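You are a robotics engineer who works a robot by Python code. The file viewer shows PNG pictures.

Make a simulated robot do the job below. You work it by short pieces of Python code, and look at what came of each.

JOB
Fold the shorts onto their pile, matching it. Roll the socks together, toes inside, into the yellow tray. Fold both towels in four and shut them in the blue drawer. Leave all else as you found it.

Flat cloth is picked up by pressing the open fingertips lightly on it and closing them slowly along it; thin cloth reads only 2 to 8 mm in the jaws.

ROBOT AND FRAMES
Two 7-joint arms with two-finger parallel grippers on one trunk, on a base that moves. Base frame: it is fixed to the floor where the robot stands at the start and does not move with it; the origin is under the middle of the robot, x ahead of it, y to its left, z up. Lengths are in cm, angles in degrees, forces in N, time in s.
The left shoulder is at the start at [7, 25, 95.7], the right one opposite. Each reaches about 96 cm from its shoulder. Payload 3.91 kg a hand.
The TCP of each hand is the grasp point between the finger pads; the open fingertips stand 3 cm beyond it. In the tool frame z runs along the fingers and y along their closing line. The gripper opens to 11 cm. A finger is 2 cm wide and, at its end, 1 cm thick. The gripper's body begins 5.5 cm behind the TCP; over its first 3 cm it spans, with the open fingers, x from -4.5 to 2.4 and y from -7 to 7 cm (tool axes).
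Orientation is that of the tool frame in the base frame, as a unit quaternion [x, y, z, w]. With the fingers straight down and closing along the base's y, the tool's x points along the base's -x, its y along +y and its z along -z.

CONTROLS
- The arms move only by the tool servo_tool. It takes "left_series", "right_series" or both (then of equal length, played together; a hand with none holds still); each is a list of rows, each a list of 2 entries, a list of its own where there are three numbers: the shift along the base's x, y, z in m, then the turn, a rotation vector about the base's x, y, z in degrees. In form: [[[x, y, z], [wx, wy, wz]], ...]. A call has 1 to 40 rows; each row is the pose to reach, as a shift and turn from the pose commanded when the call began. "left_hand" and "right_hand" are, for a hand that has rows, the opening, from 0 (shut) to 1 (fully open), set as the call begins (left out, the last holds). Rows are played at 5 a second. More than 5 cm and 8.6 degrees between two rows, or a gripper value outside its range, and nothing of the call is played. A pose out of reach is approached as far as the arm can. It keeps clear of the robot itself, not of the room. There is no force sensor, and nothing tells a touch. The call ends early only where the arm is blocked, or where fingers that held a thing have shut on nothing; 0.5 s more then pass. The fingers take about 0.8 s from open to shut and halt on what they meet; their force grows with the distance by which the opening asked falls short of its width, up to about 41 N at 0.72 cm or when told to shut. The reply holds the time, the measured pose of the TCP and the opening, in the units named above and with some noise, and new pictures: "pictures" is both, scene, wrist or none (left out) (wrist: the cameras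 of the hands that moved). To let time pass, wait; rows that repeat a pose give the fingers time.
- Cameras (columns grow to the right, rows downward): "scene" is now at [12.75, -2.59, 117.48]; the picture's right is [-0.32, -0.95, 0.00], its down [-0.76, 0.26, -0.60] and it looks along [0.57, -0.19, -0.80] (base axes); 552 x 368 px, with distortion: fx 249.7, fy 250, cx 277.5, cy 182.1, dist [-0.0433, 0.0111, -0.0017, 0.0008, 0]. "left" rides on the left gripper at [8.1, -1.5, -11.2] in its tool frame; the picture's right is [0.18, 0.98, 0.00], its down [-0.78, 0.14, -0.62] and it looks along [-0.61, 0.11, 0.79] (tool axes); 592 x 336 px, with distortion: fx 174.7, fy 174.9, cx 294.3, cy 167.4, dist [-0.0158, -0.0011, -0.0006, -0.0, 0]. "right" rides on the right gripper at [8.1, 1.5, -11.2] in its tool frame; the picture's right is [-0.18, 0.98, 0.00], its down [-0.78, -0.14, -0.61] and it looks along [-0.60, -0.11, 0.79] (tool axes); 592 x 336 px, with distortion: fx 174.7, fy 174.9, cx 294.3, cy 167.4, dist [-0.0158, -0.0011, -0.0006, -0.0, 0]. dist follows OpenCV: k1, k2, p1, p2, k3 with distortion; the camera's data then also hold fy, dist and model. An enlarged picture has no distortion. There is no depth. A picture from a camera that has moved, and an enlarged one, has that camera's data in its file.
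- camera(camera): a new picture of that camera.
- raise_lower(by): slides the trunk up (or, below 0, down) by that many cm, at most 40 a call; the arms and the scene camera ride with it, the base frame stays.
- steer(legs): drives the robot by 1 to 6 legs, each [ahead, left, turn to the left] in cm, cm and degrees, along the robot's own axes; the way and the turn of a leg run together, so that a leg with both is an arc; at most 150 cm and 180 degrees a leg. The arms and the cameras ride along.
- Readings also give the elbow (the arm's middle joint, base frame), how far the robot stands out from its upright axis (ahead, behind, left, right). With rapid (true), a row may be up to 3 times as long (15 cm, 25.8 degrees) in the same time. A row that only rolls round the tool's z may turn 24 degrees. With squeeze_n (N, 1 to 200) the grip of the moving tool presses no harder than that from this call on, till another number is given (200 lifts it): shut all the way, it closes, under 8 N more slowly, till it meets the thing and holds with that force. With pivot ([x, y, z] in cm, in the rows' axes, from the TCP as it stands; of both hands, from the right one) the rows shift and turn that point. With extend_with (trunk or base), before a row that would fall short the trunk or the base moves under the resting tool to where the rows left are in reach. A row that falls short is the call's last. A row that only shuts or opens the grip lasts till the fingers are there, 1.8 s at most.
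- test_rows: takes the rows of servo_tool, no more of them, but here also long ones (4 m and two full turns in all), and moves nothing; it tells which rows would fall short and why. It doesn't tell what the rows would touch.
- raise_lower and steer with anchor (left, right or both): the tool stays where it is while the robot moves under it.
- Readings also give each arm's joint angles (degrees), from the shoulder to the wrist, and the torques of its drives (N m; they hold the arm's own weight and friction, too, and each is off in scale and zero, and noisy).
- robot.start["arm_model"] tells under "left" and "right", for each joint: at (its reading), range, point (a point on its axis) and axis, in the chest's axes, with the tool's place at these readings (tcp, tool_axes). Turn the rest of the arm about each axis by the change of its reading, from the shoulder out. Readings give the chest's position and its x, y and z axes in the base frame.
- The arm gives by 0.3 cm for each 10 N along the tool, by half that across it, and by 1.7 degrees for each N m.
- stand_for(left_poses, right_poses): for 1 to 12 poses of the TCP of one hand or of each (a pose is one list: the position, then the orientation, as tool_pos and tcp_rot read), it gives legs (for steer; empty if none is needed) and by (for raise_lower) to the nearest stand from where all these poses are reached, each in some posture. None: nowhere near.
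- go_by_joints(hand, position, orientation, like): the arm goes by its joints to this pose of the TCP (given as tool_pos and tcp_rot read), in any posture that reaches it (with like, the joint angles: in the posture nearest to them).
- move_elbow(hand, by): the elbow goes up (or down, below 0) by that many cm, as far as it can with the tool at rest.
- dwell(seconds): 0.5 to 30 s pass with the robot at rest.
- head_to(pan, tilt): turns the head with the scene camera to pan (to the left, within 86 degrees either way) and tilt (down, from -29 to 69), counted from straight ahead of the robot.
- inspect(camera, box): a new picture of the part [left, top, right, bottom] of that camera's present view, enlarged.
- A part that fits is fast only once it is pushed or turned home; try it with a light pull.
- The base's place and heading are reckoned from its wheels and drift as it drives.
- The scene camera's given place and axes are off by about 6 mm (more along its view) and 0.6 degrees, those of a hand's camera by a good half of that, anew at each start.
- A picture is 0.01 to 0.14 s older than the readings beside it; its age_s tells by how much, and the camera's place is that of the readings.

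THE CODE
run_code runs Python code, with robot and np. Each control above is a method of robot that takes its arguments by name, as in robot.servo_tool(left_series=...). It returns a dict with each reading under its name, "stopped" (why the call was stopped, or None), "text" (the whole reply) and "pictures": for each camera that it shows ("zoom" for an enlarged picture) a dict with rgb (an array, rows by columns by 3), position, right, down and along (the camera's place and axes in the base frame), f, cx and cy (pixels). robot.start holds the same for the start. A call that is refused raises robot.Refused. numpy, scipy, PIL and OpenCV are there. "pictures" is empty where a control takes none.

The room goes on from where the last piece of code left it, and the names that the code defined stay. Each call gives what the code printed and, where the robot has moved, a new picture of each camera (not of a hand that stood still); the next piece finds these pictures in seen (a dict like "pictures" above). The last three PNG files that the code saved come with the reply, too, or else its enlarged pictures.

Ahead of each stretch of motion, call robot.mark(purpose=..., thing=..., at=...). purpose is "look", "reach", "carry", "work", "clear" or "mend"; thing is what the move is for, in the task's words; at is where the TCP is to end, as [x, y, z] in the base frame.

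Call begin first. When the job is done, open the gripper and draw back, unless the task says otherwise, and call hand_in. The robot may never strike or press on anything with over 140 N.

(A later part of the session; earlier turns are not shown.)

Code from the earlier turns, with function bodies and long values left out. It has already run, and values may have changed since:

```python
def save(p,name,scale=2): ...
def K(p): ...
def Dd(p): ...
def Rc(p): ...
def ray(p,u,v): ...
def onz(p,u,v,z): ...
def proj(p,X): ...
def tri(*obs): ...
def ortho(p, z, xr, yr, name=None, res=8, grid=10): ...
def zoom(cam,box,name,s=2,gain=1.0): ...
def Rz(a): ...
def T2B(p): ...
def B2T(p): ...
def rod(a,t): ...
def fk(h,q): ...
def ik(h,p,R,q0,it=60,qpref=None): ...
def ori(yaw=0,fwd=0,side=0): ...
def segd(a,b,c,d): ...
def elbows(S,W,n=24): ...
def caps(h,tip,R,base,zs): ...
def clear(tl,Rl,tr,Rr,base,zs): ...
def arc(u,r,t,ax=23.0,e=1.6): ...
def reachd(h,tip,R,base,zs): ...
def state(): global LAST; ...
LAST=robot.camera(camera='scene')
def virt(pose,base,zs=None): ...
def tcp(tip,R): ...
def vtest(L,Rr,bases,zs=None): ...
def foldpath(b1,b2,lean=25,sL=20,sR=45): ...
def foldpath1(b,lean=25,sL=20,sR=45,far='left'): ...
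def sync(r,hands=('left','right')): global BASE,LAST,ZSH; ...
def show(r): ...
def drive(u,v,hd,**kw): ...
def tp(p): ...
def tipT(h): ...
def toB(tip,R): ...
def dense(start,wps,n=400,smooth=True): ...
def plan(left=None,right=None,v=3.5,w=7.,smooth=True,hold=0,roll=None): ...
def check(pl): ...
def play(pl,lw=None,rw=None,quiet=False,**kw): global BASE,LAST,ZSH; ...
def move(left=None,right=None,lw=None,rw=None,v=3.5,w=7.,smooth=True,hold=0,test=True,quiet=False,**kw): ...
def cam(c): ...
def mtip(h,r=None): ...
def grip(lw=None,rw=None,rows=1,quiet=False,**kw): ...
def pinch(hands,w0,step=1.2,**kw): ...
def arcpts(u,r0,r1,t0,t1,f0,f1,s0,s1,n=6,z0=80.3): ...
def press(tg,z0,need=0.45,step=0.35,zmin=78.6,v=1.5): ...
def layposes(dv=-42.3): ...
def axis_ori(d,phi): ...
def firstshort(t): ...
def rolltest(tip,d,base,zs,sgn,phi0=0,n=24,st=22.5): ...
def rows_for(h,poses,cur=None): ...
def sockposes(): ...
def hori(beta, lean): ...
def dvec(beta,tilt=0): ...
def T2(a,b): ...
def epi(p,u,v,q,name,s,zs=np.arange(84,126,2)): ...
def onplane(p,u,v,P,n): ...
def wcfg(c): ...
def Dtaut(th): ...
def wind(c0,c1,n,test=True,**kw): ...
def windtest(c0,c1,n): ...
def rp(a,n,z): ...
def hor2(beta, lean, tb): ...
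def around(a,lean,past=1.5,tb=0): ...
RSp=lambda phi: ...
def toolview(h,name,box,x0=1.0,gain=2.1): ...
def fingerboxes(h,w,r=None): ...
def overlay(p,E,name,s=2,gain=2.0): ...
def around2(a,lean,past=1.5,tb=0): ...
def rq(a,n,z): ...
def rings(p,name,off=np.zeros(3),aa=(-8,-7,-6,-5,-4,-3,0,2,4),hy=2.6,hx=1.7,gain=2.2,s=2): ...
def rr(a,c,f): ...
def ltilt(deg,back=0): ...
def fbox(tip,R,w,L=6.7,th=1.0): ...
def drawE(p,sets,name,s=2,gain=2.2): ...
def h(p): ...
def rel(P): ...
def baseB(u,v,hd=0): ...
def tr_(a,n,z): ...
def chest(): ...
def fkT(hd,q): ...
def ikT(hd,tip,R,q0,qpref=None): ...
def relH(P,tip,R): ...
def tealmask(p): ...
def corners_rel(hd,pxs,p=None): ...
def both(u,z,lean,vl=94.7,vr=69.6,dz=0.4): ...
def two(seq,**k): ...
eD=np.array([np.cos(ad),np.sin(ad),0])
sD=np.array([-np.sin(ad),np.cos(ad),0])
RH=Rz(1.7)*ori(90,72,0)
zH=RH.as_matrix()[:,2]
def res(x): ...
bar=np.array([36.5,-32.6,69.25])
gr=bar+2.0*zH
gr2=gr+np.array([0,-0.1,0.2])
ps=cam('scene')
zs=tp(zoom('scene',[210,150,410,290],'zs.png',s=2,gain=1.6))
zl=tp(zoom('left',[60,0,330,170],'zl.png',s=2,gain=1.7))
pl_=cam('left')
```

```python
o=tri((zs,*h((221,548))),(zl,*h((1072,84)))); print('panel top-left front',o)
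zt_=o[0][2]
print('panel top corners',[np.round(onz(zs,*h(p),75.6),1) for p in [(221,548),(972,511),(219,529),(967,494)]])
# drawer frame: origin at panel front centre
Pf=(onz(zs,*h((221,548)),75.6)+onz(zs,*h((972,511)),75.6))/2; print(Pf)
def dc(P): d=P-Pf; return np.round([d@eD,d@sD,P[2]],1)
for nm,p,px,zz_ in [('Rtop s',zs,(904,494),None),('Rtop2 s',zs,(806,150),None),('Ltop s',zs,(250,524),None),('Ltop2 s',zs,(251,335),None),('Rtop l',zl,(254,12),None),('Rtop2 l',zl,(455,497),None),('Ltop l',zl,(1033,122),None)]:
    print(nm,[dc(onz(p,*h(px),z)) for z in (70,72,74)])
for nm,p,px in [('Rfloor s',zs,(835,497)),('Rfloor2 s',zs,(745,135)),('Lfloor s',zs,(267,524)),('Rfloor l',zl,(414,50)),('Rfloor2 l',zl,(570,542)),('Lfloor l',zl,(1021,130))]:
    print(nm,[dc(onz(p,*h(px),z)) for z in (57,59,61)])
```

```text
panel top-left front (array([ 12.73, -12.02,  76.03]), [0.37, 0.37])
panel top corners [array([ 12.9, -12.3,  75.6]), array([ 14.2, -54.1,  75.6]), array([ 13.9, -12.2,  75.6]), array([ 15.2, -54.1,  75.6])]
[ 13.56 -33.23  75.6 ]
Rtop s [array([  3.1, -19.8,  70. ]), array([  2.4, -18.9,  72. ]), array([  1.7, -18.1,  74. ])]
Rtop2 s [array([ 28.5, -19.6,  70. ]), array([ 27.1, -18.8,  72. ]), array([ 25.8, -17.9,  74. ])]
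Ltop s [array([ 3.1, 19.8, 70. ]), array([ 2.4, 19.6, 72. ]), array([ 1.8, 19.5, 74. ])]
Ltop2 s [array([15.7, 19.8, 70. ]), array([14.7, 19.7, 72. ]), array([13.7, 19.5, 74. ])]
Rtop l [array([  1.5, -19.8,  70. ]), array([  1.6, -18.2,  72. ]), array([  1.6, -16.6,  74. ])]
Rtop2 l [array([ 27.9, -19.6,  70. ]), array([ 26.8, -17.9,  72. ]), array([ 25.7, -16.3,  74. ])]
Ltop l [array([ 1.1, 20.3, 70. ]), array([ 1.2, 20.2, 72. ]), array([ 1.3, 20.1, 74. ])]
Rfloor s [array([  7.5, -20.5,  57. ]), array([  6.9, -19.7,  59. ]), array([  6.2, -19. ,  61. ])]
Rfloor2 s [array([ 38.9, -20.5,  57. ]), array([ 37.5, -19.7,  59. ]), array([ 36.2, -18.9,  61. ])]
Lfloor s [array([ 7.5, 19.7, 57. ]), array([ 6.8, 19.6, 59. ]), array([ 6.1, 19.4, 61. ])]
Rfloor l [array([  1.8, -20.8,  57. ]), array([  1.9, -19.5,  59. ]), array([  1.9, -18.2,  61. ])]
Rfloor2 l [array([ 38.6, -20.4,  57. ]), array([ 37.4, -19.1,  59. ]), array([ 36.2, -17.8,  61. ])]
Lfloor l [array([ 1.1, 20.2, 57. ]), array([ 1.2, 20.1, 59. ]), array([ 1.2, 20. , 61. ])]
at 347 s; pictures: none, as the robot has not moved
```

```python
def dp(e,s,z): return np.array([Pf[0],Pf[1],0])+e*eD+s*sD+np.array([0,0,z])
def RD(lean): return Rz(1.7)*ori(0,0,-lean)
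print(np.round(RD(45).as_matrix(),2))
ZF=59.4
sqa=[(dp(13.5,8,100),RD(2)),(dp(14.5,-10,88),RD(8)),(dp(14.5,-16.5,79),RD(10)),(dp(14.5,-17.3,ZF+15.6),RD(10))]
sqb=[(dp(14.5,-17,ZF+14),RD(12)),(dp(14.5,-14.5,ZF+11.6),RD(18)),(dp(14.5,-10,ZF+7.8),RD(30)),(dp(14.5,-5.5,ZF+4.4),RD(42)),(dp(14.5,-2.3,ZF+2.5),RD(46))]
print(check(plan(left=sqa+sqb,v=4,w=8)))
q=LAST['left_joint angles']
for t,R in sqa+sqb:
    q,e=ikT('left',t,R,q); tt,Rm,pts=fkT('left',q); print(np.round(q),round(float(e),2),'elbow',np.round(pts[3]),'wrist',np.round(pts[5]))
```

```text
[[-1.   -0.02  0.02]
 [-0.03  0.71 -0.71]
 [ 0.   -0.71 -0.71]]
left hand would fall short: row 13 (row 13: the arm would meet the robot's body; short by 2.3 cm and 1.0 degrees; another posture of the arm reaches the last pose; with extend_with the robot looks for a place from which the rows are in reach)
[ 75.  15. -78. 103.  77. -99.  89.] 0.0 elbow [ 23.  12. 116.] wrist [ 27. -24. 122.]
[ 67.  -8. -85.  74.  66. -83.  83.] 0.01 elbow [ 21.  -3. 110.] wrist [ 28. -40. 110.]
[ 60. -19. -88.  53.  63. -72.  75.] 0.0 elbow [ 17. -11. 107.] wrist [ 28. -45. 101.]
[ 53. -19. -82.  48.  54. -71.  72.] 2.54 elbow [ 14. -11. 103.] wrist [ 29. -44.  96.]
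[ 52. -19. -83.  47.  54. -68.  70.] 1.61 elbow [ 14. -11. 103.] wrist [ 29. -44.  95.]
[ 49. -14. -83.  52.  55. -62.  68.] 0.01 elbow [ 14.  -7. 100.] wrist [ 28. -40.  92.]
[ 43.  -3. -80.  60.  58. -49.  60.] 0.0 elbow [12.  0. 96.] wrist [ 28. -32.  86.]
[ 37.   5. -76.  61.  71. -37.  41.] 0.0 elbow [ 9.  5. 94.] wrist [ 28. -24.  80.]
[ 34.   8. -74.  60.  81. -35.  28.] 0.02 elbow [ 7.  8. 93.] wrist [ 28. -19.  77.]
at 347 s; pictures: scene
```

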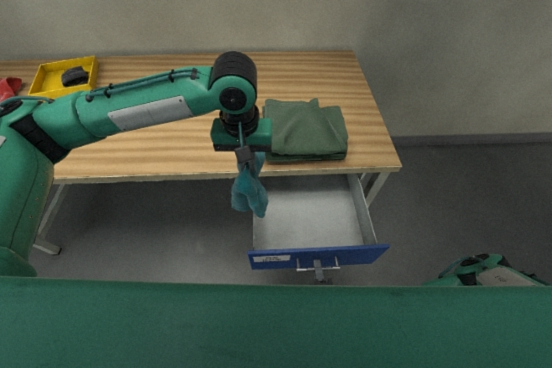

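```python
for l0 in (20,26,32):
    sqa=[(dp(13.5,8,100),RD(6)),(dp(14.5,-9,88),RD(l0-4)),(dp(14.5,-16,79.5),RD(l0)),(dp(14.5,-17.2,ZF+15.6),RD(l0))]
    sqb=[(dp(14.5,-17,ZF+14),RD(l0)),(dp(14.5,-14.5,ZF+11.6),RD(l0+3)),(dp(14.5,-10,ZF+7.8),RD(36)),(dp(14.5,-5.5,ZF+4.4),RD(43)),(dp(14.5,-2.3,ZF+2.5),RD(46))]
    print(l0,check(plan(left=sqa+sqb,v=4,w=8)))
```

```text
20 every row is in reach
26 every row is in reach
32 every row is in reach
at 347 s; pictures: scene
```

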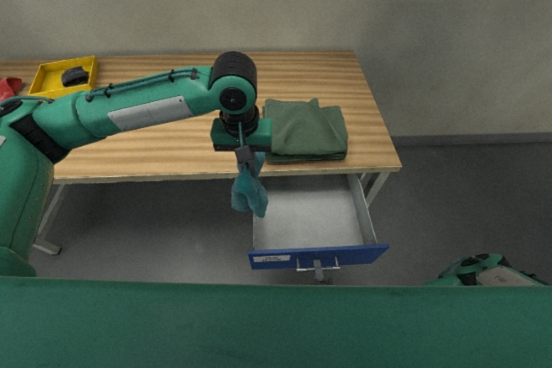

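```python
l0=22
sqa=[(dp(13.5,8,100),RD(6)),(dp(14.5,-7,90),RD(l0-6)),(dp(14.5,-12.5,81),RD(l0)),(dp(14.5,-16.3,ZF+16.2),RD(l0))]
robot.mark(purpose='carry',thing='teal towel into the blue drawer',at=list(T2B(dp(14.5,0,ZF+4.5))))
r=move(left=sqa,v=3.0,w=6)
zs=tp(zoom('scene',[250,150,410,270],'zs.png',s=2,gain=1.6))
pl_=cam('left'); save(pl_,'l.png')
```

```text
t 351.8 stop=None base(T) [-22.44 -20.32] hd -0.8 zs 125.4
 left tip(T) [ 28.5  -49.1   75.64] err [-0.03 -0.01  0.04] 0.1deg w 0.88 q [54, -12, -85, 59, 59, -61, 73]
 right tip(T) [ 11.9  -33.67  69.08] err [ 0.48 -0.22  0.23] 0.6deg w 1.16 q [29, 31, -119, 102, -54, -95, 30]
at 352 s; pictures: scene, left, zs.png, l.png
```

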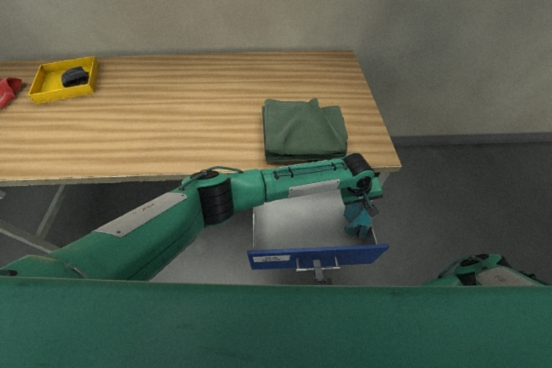

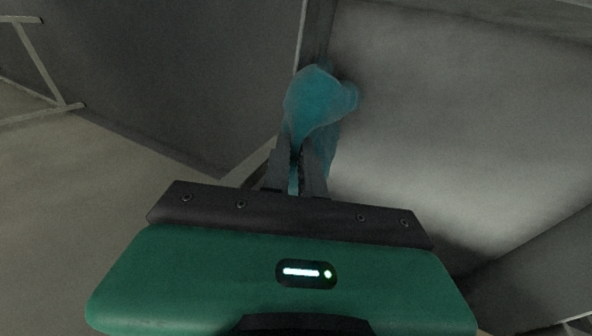

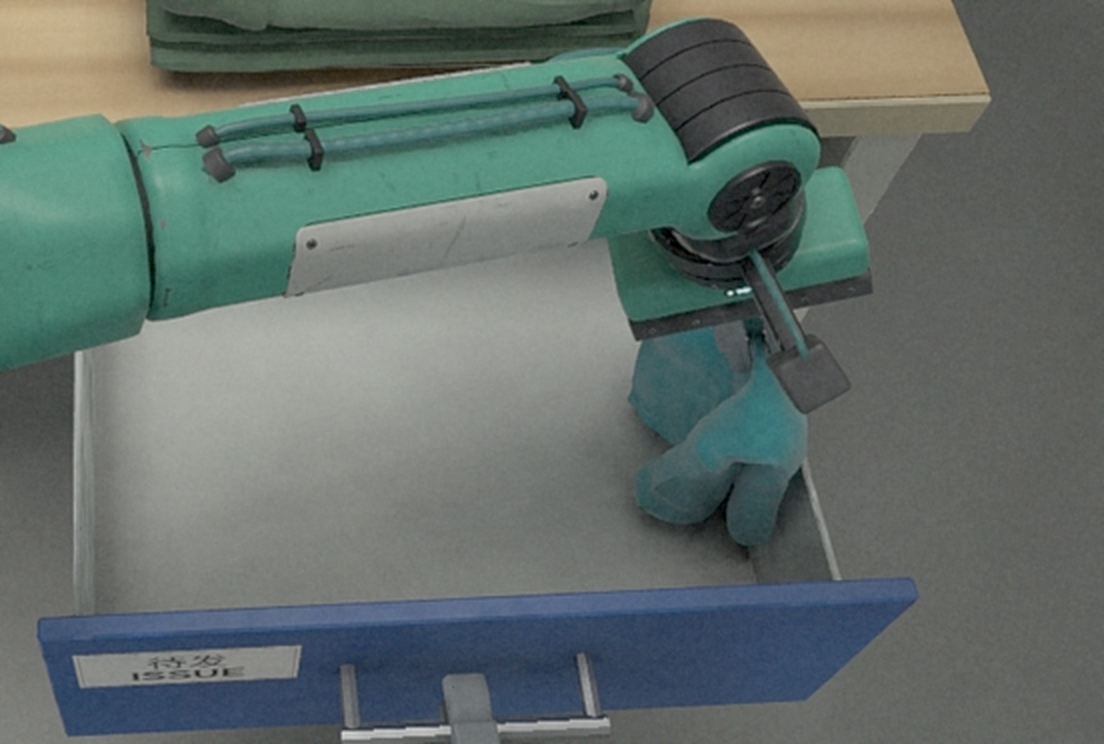

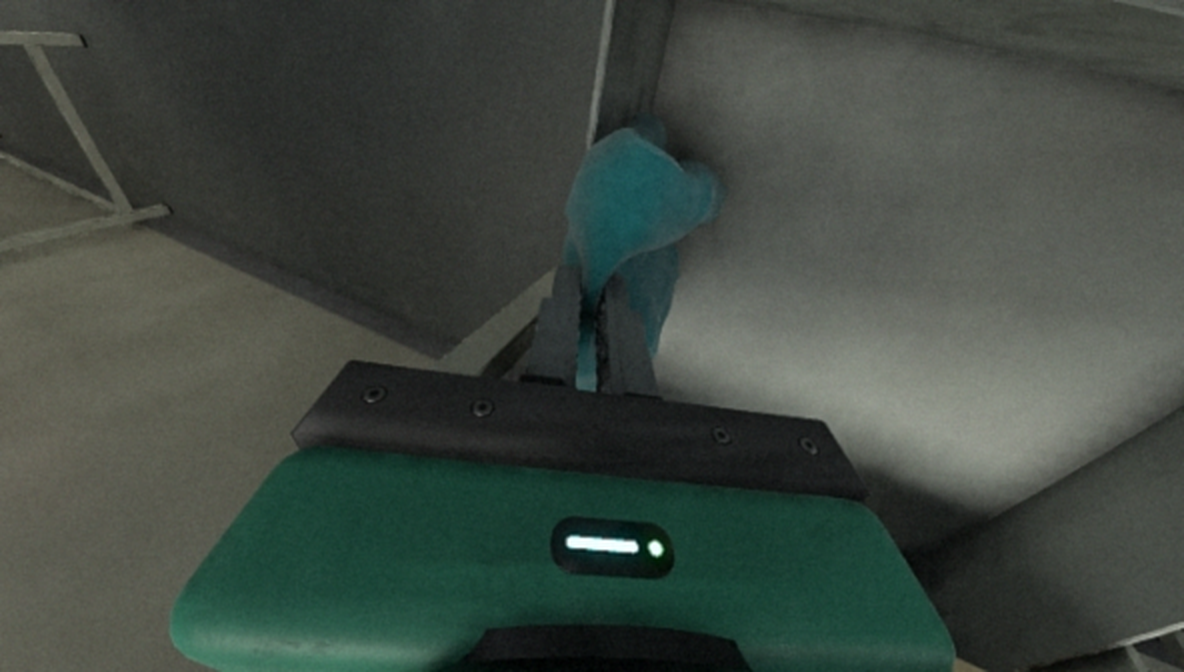

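```python
sqb=[(dp(14.5,-15.8,ZF+13.8),RD(l0)),(dp(14.5,-12.8,ZF+11.4),RD(l0+3)),(dp(14.5,-8.5,ZF+8.0),RD(35)),(dp(14.5,-4.5,ZF+4.8),RD(42)),(dp(14.5,-1.5,ZF+3.2),RD(45))]
r=move(left=sqb,v=1.6,w=5)
zs=tp(zoom('scene',[270,170,400,260],'zs.png',s=2,gain=1.6))
zl=tp(zoom('left',[170,30,420,200],'zl.png',s=2,gain=1.8))
```

```text
t 355.6 stop=None base(T) [-22.44 -20.32] hd -0.8 zs 125.4
 left tip(T) [ 28.06 -34.3   62.62] err [-0.04  0.01  0.02] 0.2deg w 0.84 q [36, 10, -79, 63, 81, -33, 33]
 right tip(T) [ 11.89 -33.67  69.08] err [ 0.47 -0.23  0.23] 0.6deg w 1.16 q [29, 31, -119, 102, -54, -95, 30]
at 356 s; pictures: scene, left, zs.png, zl.png
```

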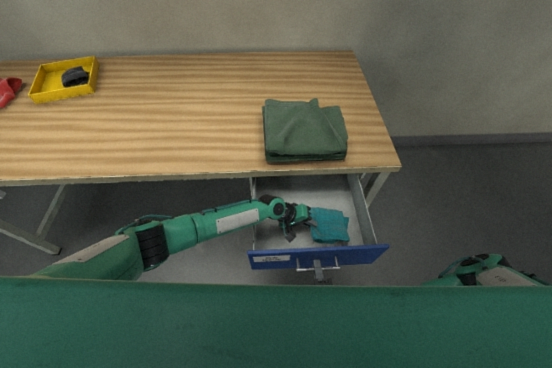

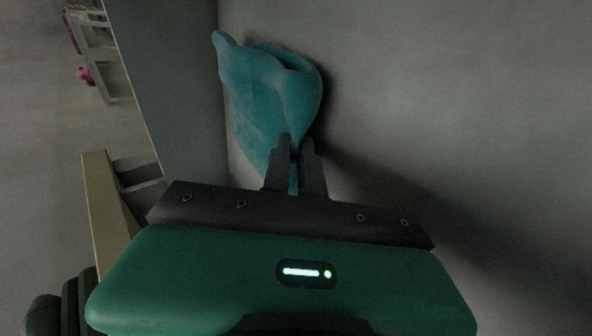

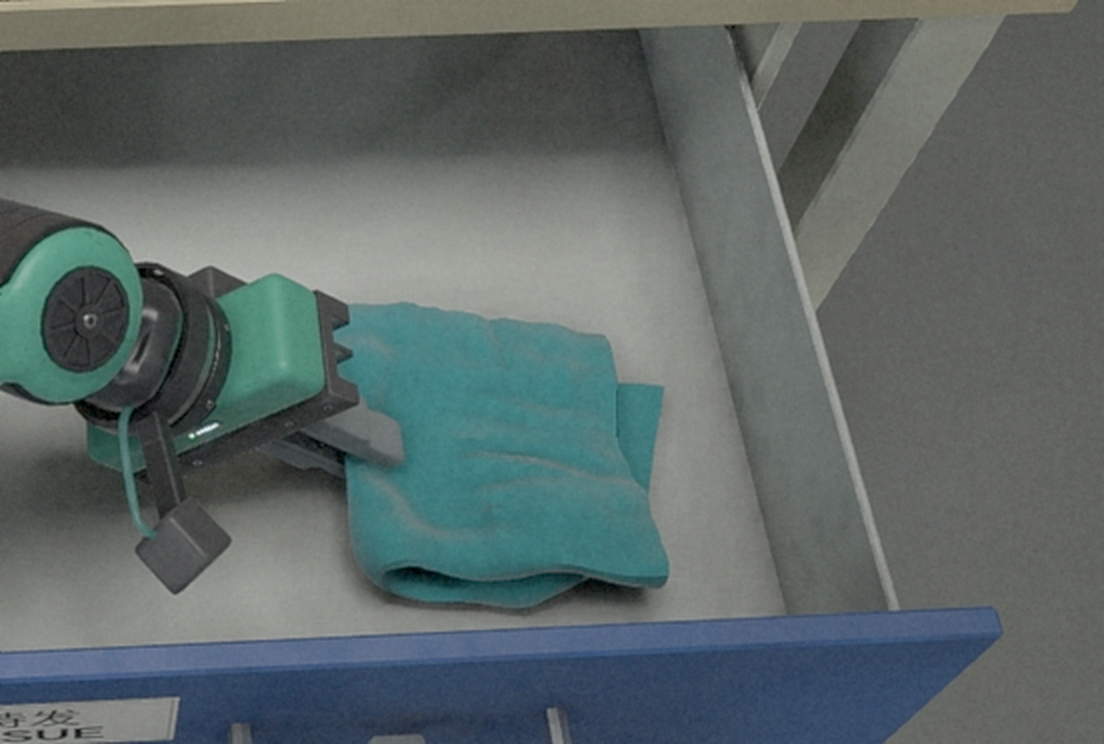

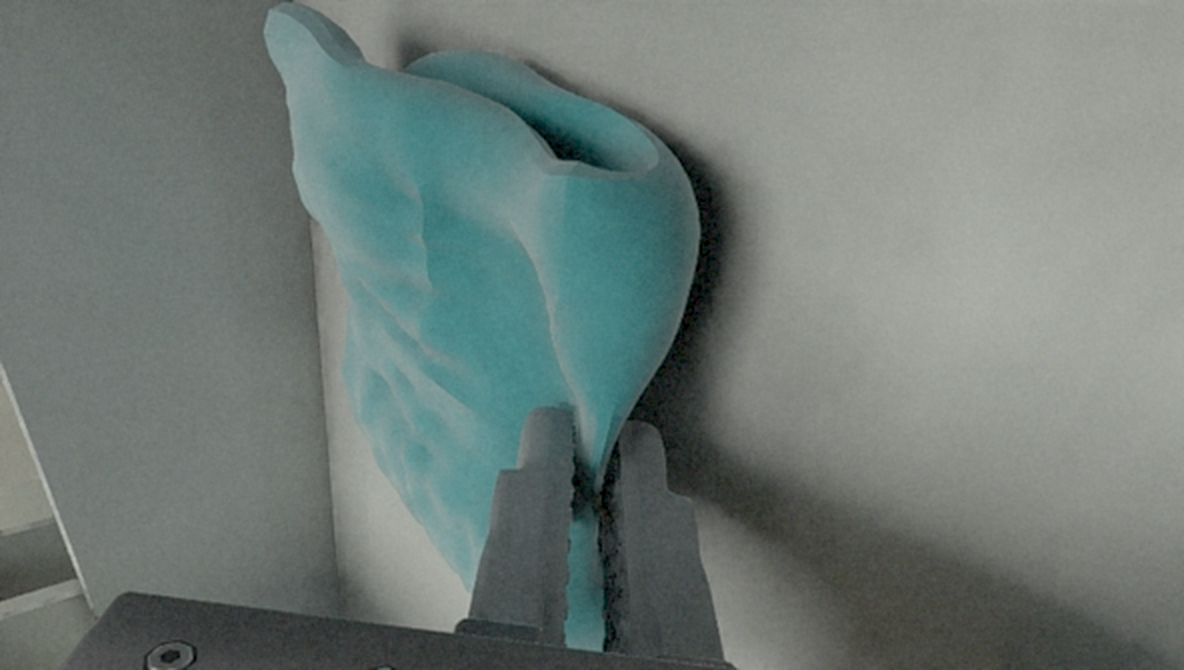

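```python
zs=tp(zoom('scene',[300,200,360,250],'zs.png',s=2,gain=1.8))
zl=tp(zoom('left',[200,20,330,100],'zl.png',s=2,gain=2.0))
ortho(zs,60.3,(17,40),(-54,-28),'o.png',res=35,grid=5)
```

```text
at 356 s; pictures: zs.png, zl.png, o.png
```

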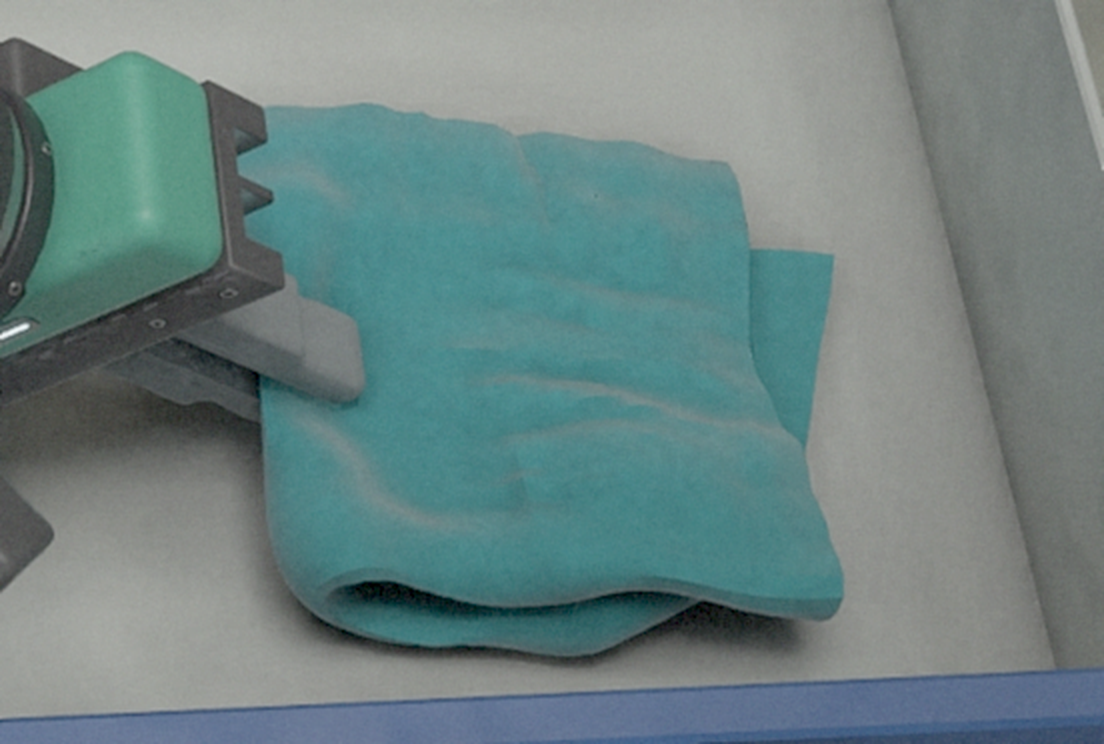

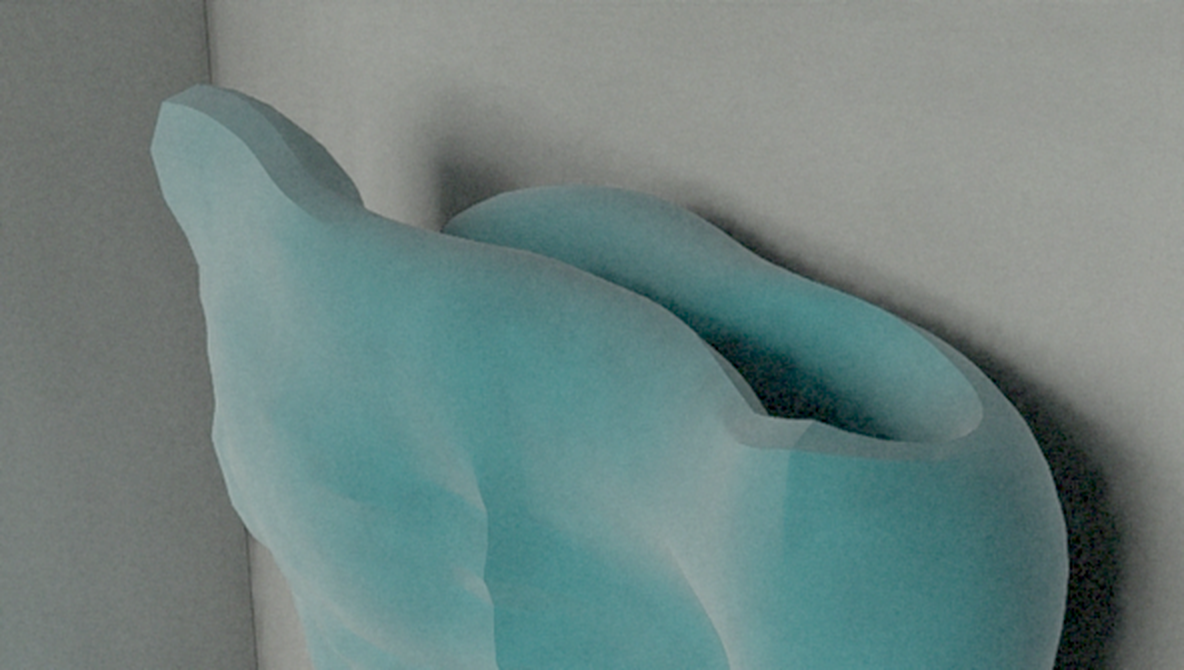

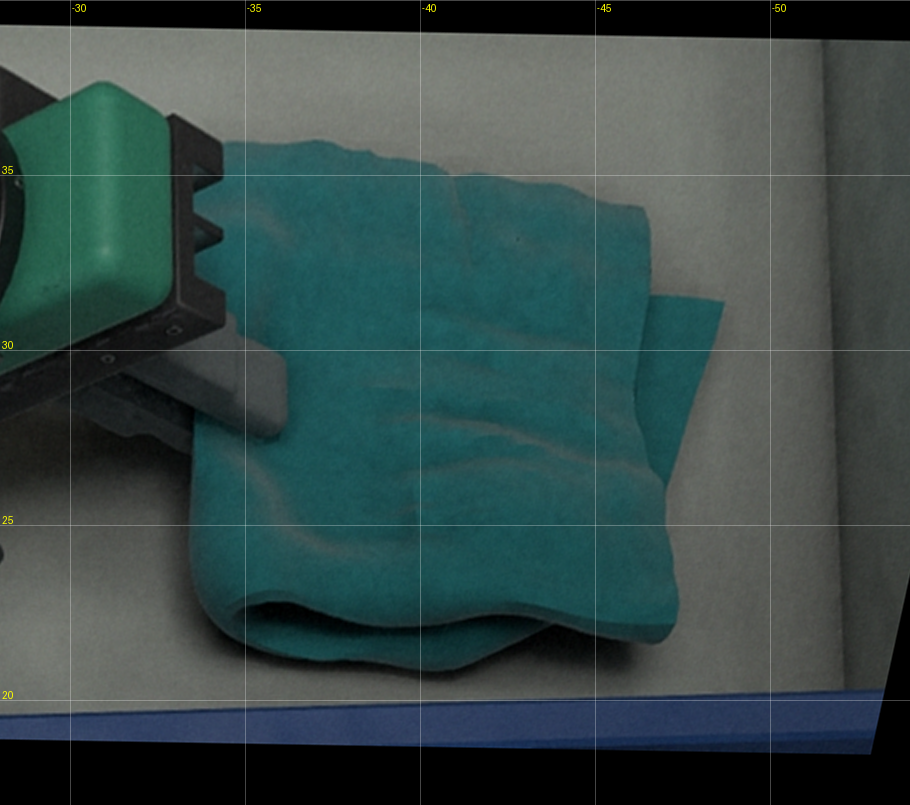

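```python
sqc=[(dp(14.5,-4,ZF+9),RD(42)),(dp(14.5,-10,ZF+18),RD(38)),(dp(14.5,-16,86),RD(38)),(dp(14.5,-23,86),RD(40)),(dp(14.5,-25,82),RD(42)),(dp(14.5,-24,78),RD(45))]
sqd=[(dp(14.5,-21,76),RD(45)),(dp(14.5,-17,73),RD(47)),(dp(14.5,-13,69),RD(48)),(dp(14.5,-9.5,65),RD(48)),(dp(14.5,-6.5,62.8),RD(47)),(dp(14.5,-2,62.3),RD(45))]
print(check(plan(left=sqc+sqd,v=4,w=8)))
robot.mark(purpose='mend',thing='teal towel: free the tucked corner',at=list(T2B(dp(14.5,0,ZF+4.5))))
if 'every row' in str(check(plan(left=sqc+sqd,v=4,w=8))):
    r=move(left=sqc,v=2.6,w=6)
    zs=tp(zoom('scene',[300,160,420,250],'zs.png',s=2,gain=1.6))
    zl=tp(zoom('left',[170,30,420,200],'zl.png',s=2,gain=1.8))
```

```text
every row is in reach
t 359.7 stop=None base(T) [-22.44 -20.32] hd -0.8 zs 125.4
 left tip(T) [ 28.7  -56.87  77.98] err [-0.07 -0.09 -0.01] 0.3deg w 0.84 q [48, -14, -79, 54, 66, -41, 60]
 right tip(T) [ 11.88 -33.67  69.08] err [ 0.46 -0.23  0.23] 0.6deg w 1.16 q [29, 31, -119, 103, -54, -95, 30]
at 360 s; pictures: scene, left, zs.png, zl.png
```

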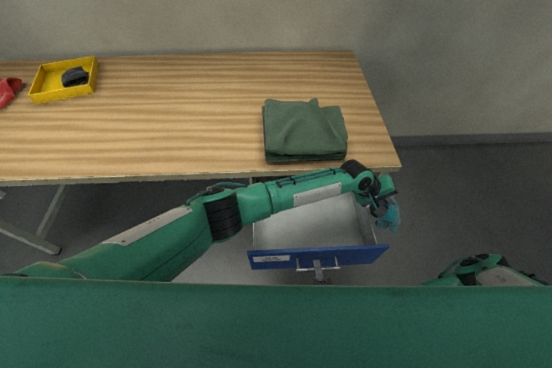

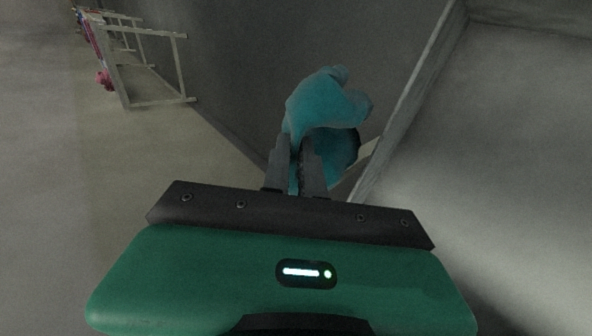

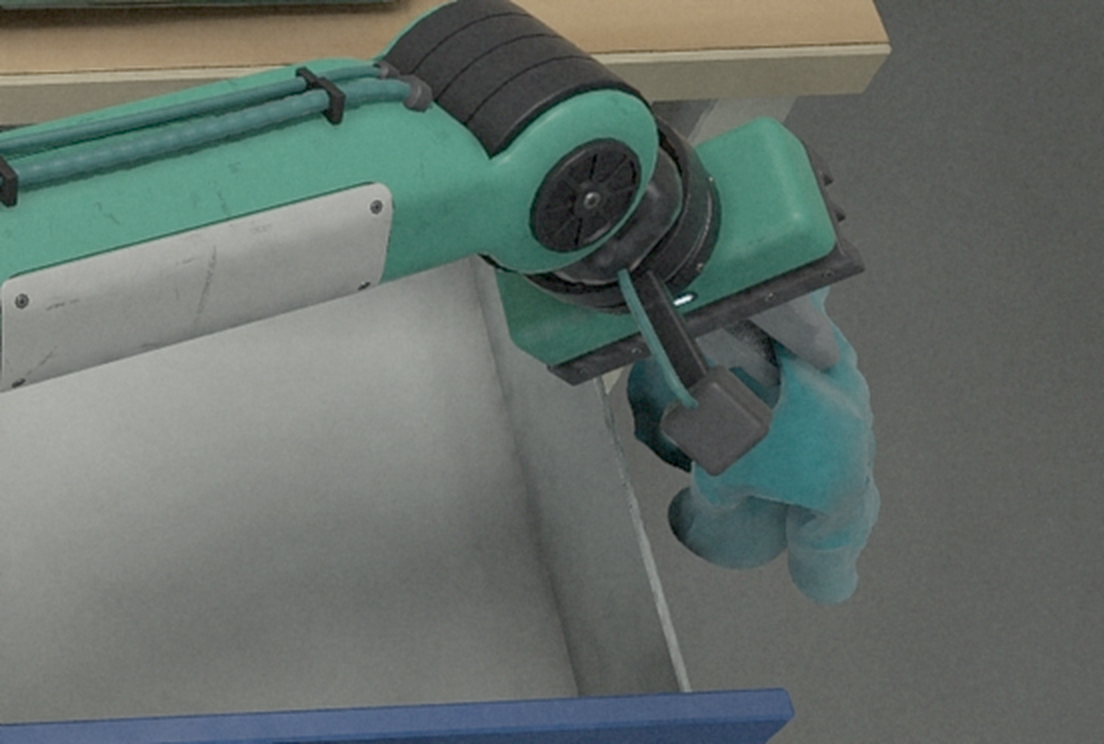

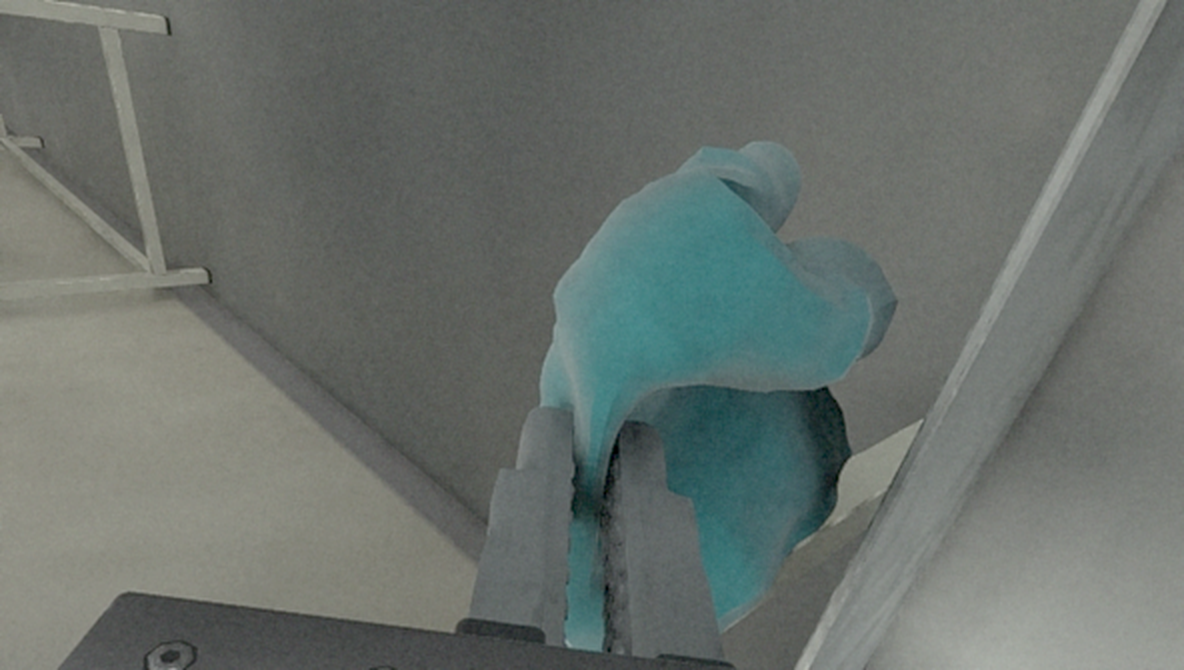

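```python
def RD2(lean,yaw=-180): return Rz(1.7)*ori(yaw,0,-lean)
print(np.round(RD2(20).as_matrix(),2))
sqe=[(dp(14,-24,85),RD2(35,-20)),(dp(13,-19,88),RD2(25,-70)),(dp(12.5,-14,87),RD2(20,-130)),(dp(12.5,-12.5,81),RD2(20,-180)),(dp(12.5,-15,ZF+16.8),RD2(20))]
sqf=[(dp(12.5,-15,ZF+13.8),RD2(20)),(dp(12.5,-12.3,ZF+11.4),RD2(24)),(dp(12.5,-8.5,ZF+8.0),RD2(35)),(dp(12.5,-4.5,ZF+4.8),RD2(42)),(dp(12.5,-1.5,ZF+3.2),RD2(45))]
print(check(plan(left=sqe,v=3,w=8.3)))
print(check(plan(left=sqe+sqf,v=4.8,w=8.5)))
```

```text
[[ 1.    0.03  0.01]
 [ 0.03 -0.94 -0.34]
 [-0.    0.34 -0.94]]
every row is in reach
every row is in reach
at 362 s; pictures: scene
```

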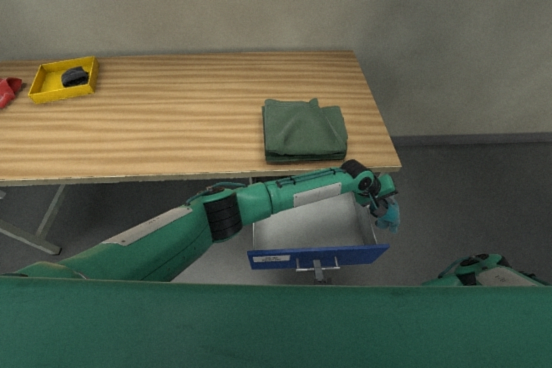

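```python
r=move(left=sqe,v=3,w=8.3)
zs=tp(zoom('scene',[300,160,420,250],'zs.png',s=2,gain=1.6))
zl=tp(zoom('left',[170,30,420,200],'zl.png',s=2,gain=1.8))
```

```text
t 367.0 stop=None base(T) [-22.44 -20.31] hd -0.8 zs 125.4
 left tip(T) [ 26.44 -47.91  76.22] err [-0.04 -0.07  0.02] 0.4deg w 0.76 q [66, -11, -105, 65, 75, -52, -96]
 right tip(T) [ 11.86 -33.68  69.08] err [ 0.44 -0.24  0.23] 0.6deg w 1.16 q [29, 31, -119, 103, -54, -95, 30]
at 367 s; pictures: scene, left, zs.png, zl.png
```

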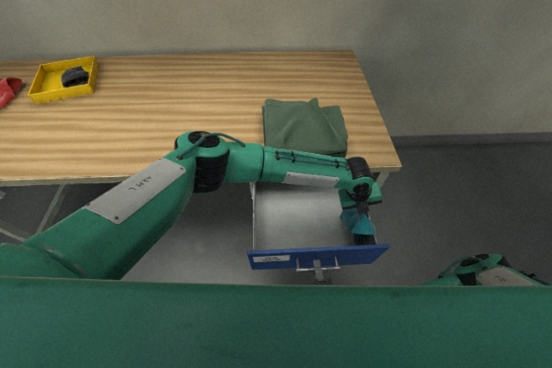

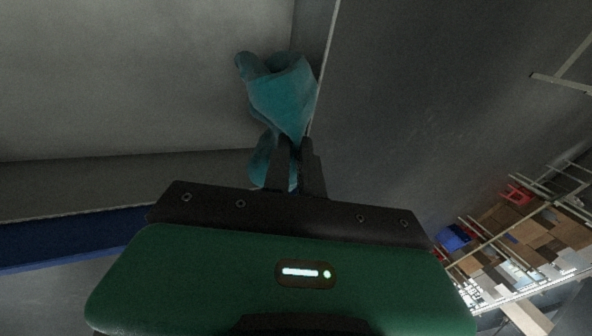

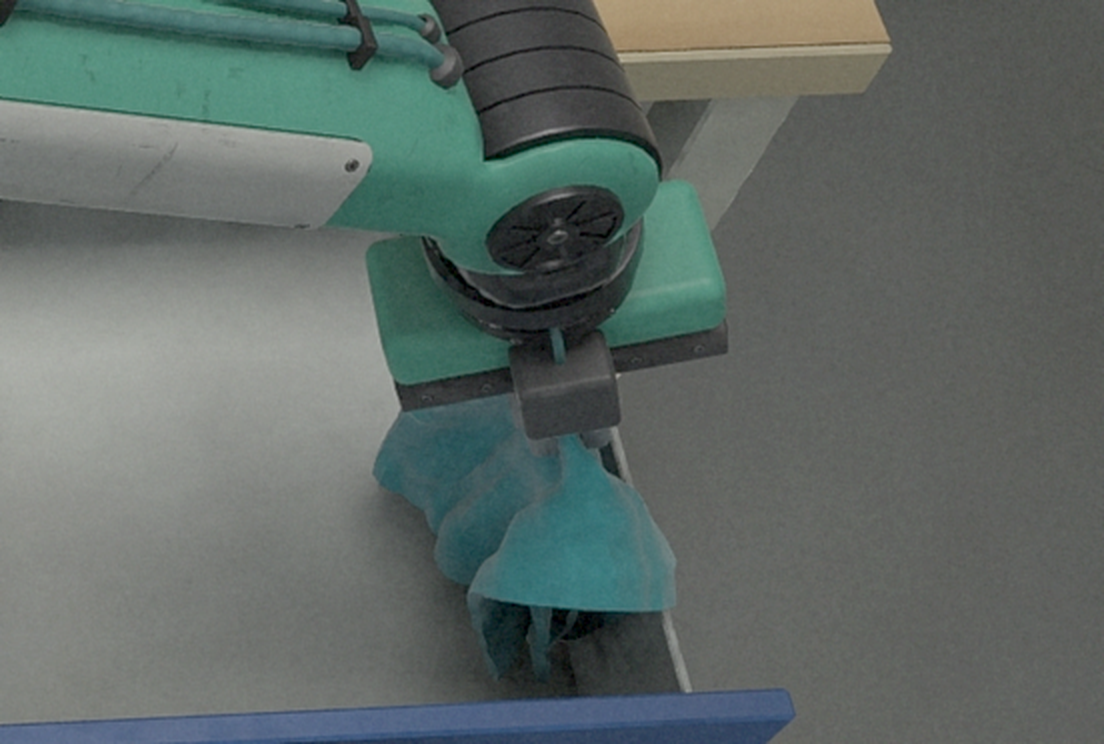

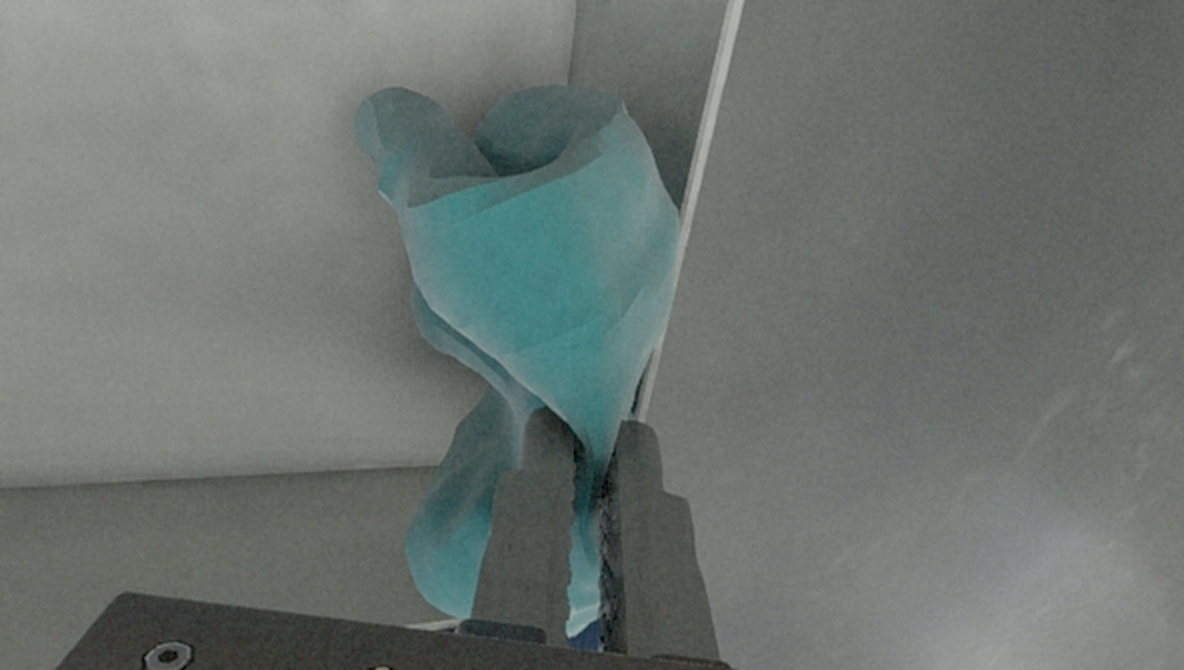

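```python
sqf=[(dp(12.5,-15.8,ZF+15.4),RD2(20)),(dp(12.5,-12.3,ZF+13.2),RD2(24)),(dp(12.5,-9,ZF+10.5),RD2(30)),(dp(12.5,-5.2,ZF+7.0),RD2(38)),(dp(12.5,-2,ZF+4.3),RD2(43)),(dp(12.5,0,ZF+3.0),RD2(43))]
print(check(plan(left=sqf,v=1.8,w=5)))
r=move(left=sqf,v=1.8,w=5)
zs=tp(zoom('scene',[290,195,370,255],'zs.png',s=2,gain=1.8))
zl=tp(zoom('left',[190,10,440,190],'zl.png',s=2,gain=1.8))
```

```text
every row is in reach
t 372.1 stop=None base(T) [-22.44 -20.32] hd -0.8 zs 125.4
 left tip(T) [ 26.04 -32.82  62.44] err [-0.01  0.03  0.05] 0.4deg w 0.72 q [49, 13, -104, 69, 90, -19, -135]
 right tip(T) [ 11.85 -33.67  69.08] err [ 0.43 -0.23  0.23] 0.5deg w 1.16 q [29, 31, -119, 103, -54, -95, 30]
at 372 s; pictures: scene, left, zs.png, zl.png
```

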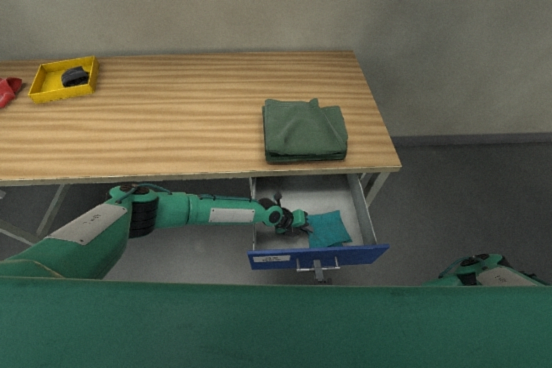

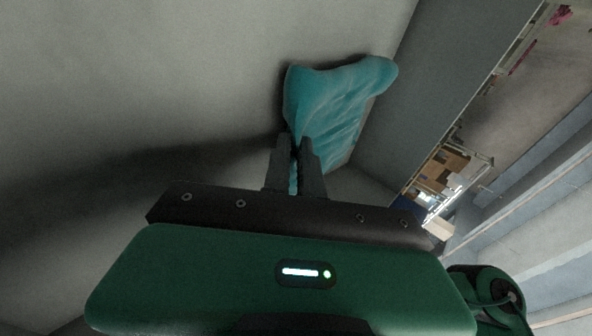

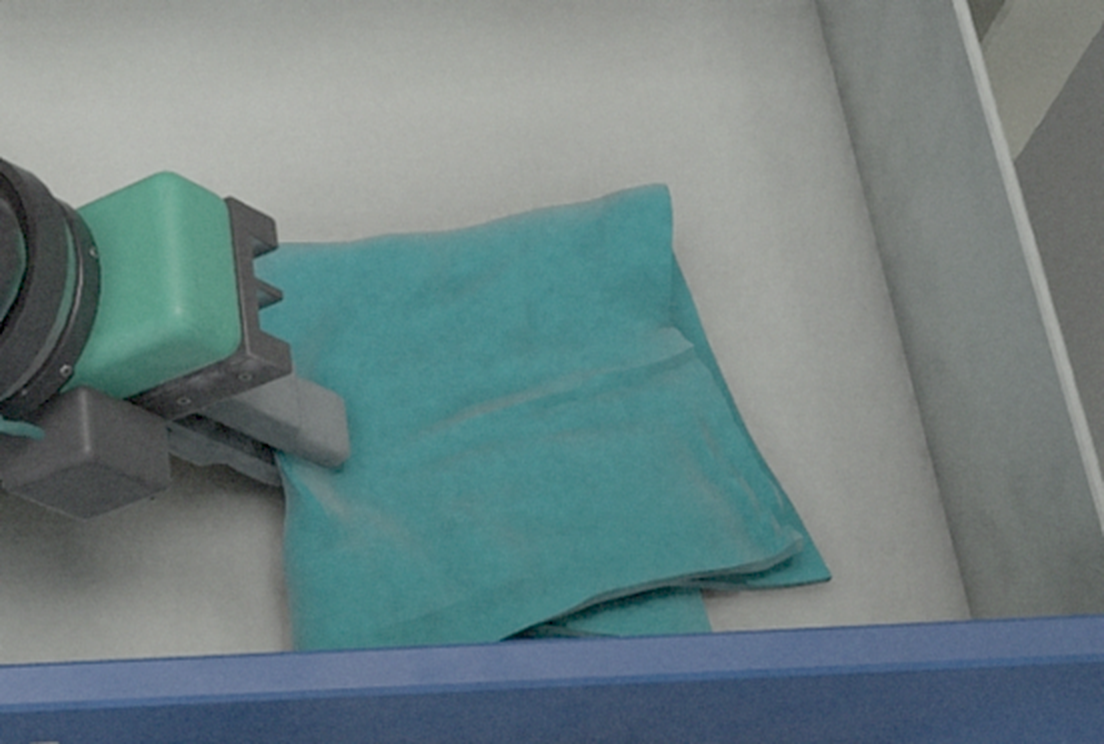

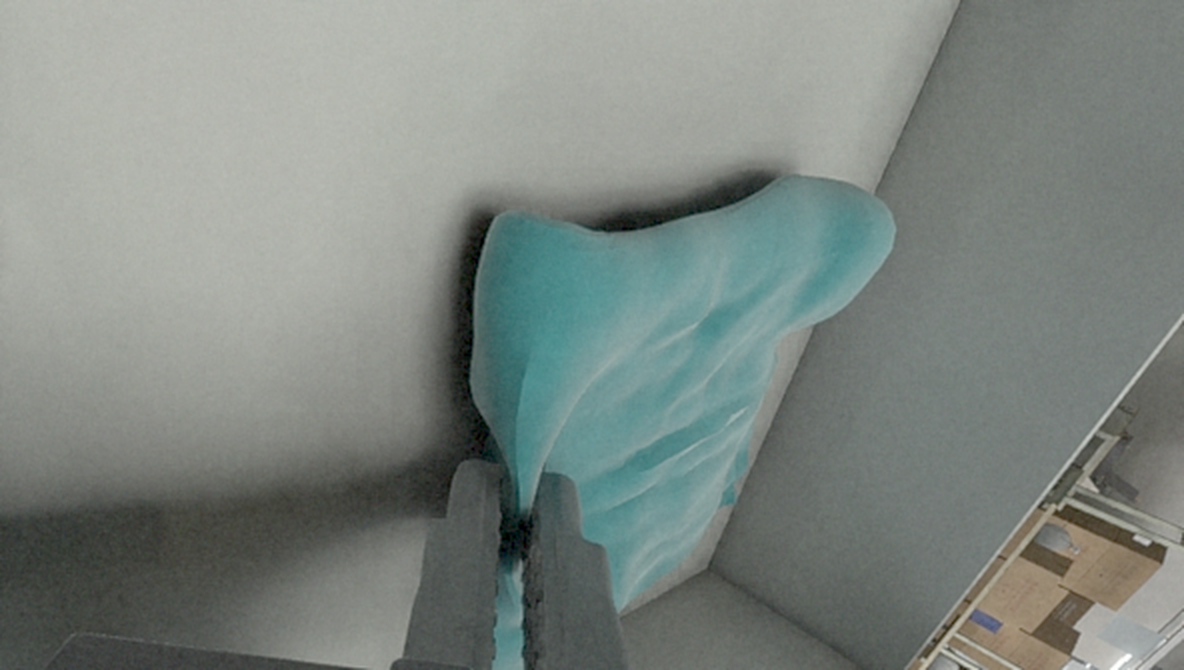

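```python
t6=gr2-26.5*eD
sqr=[(t6-4.5*zH,RH),(np.array([7.5,-42,80.]),ori(90,55,0)),(np.array([14,-50,86.]),ori(90,25,0)),(np.array([20,-54,86.]),ori(90,5,0))]
print(check(plan(right=sqr,v=3.5,w=8)))
robot.mark(purpose='clear',thing='blue drawer handle',at=list(T2B(np.array([20,-54,89.]))))
r=move(right=[(t6,RH)],rw=4.5,hold=1,v=1)
r=move(right=sqr,v=3.5,w=8)
pr_=cam('right'); save(pr_,'r.png')
```

```text
every row is in reach
t 372.6 stop=None base(T) [-22.46 -20.31] hd -0.8 zs 125.4
 left tip(T) [ 25.99 -32.82  62.43] err [-0.06  0.03  0.04] 0.4deg w 0.72 q [49, 13, -104, 69, 90, -20, -134]
 right tip(T) [ 11.83 -33.48  68.89] err [-0.08 -0.06  0.04] 0.3deg w 4.48 q [29, 31, -118, 102, -54, -95, 31]
t 376.5 stop=None base(T) [-22.44 -20.32] hd -0.8 zs 125.3
 left tip(T) [ 26.02 -32.86  62.42] err [-0.03 -0.    0.03] 0.3deg w 0.72 q [49, 13, -104, 69, 90, -19, -134]
 right tip(T) [ 19.96 -54.13  85.97] err [-0.05 -0.13 -0.03] 0.2deg w 4.48 q [73, 70, -101, 125, 64, -69, -30]
at 377 s; pictures: scene, right, r.png
```

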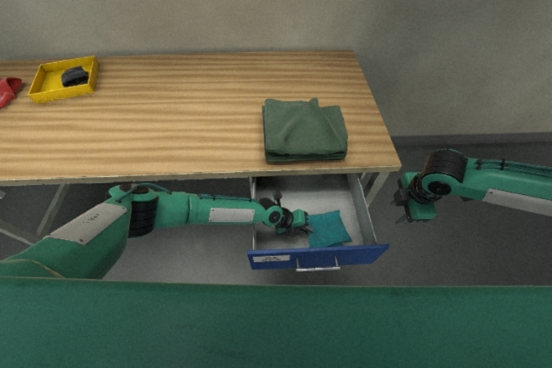

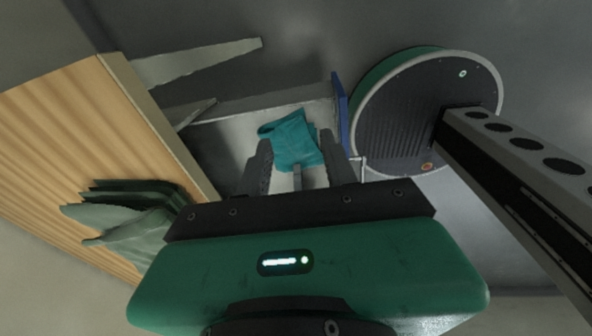

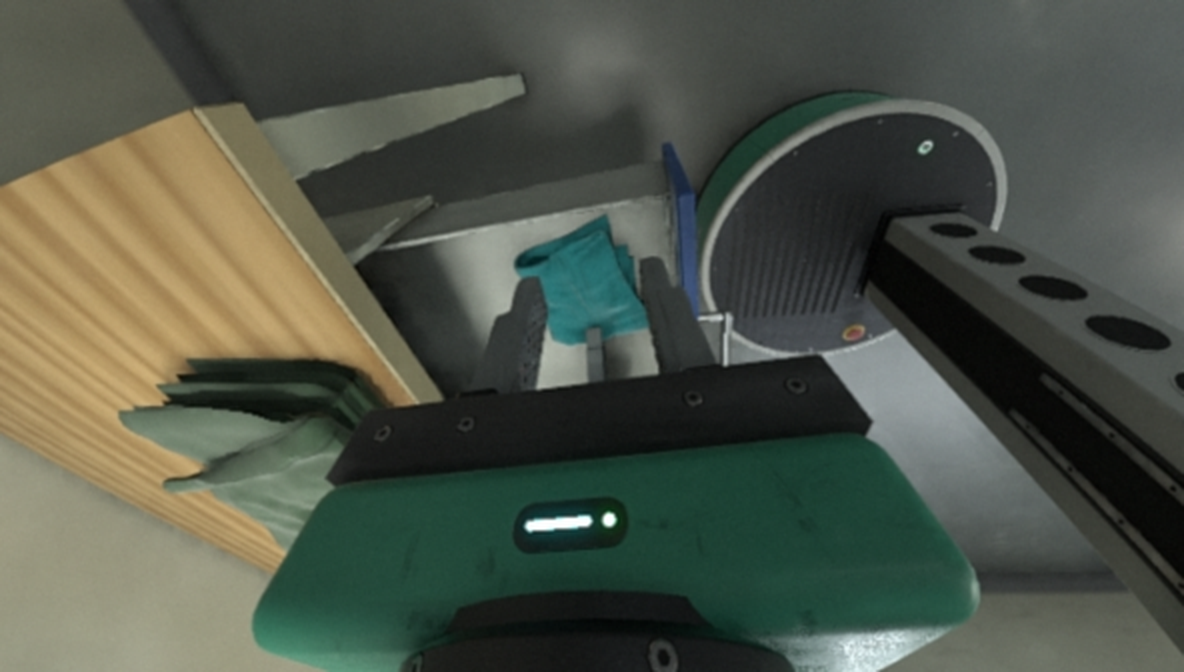

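```python
zr=tp(zoom('right',[235,98,360,180],'zr.png',s=2,gain=1.7))
ortho(zr,60.0,(13,38),(-54,-28),'o.png',res=35,grid=5)
```

```text
at 377 s; pictures: zr.png, o.png
```

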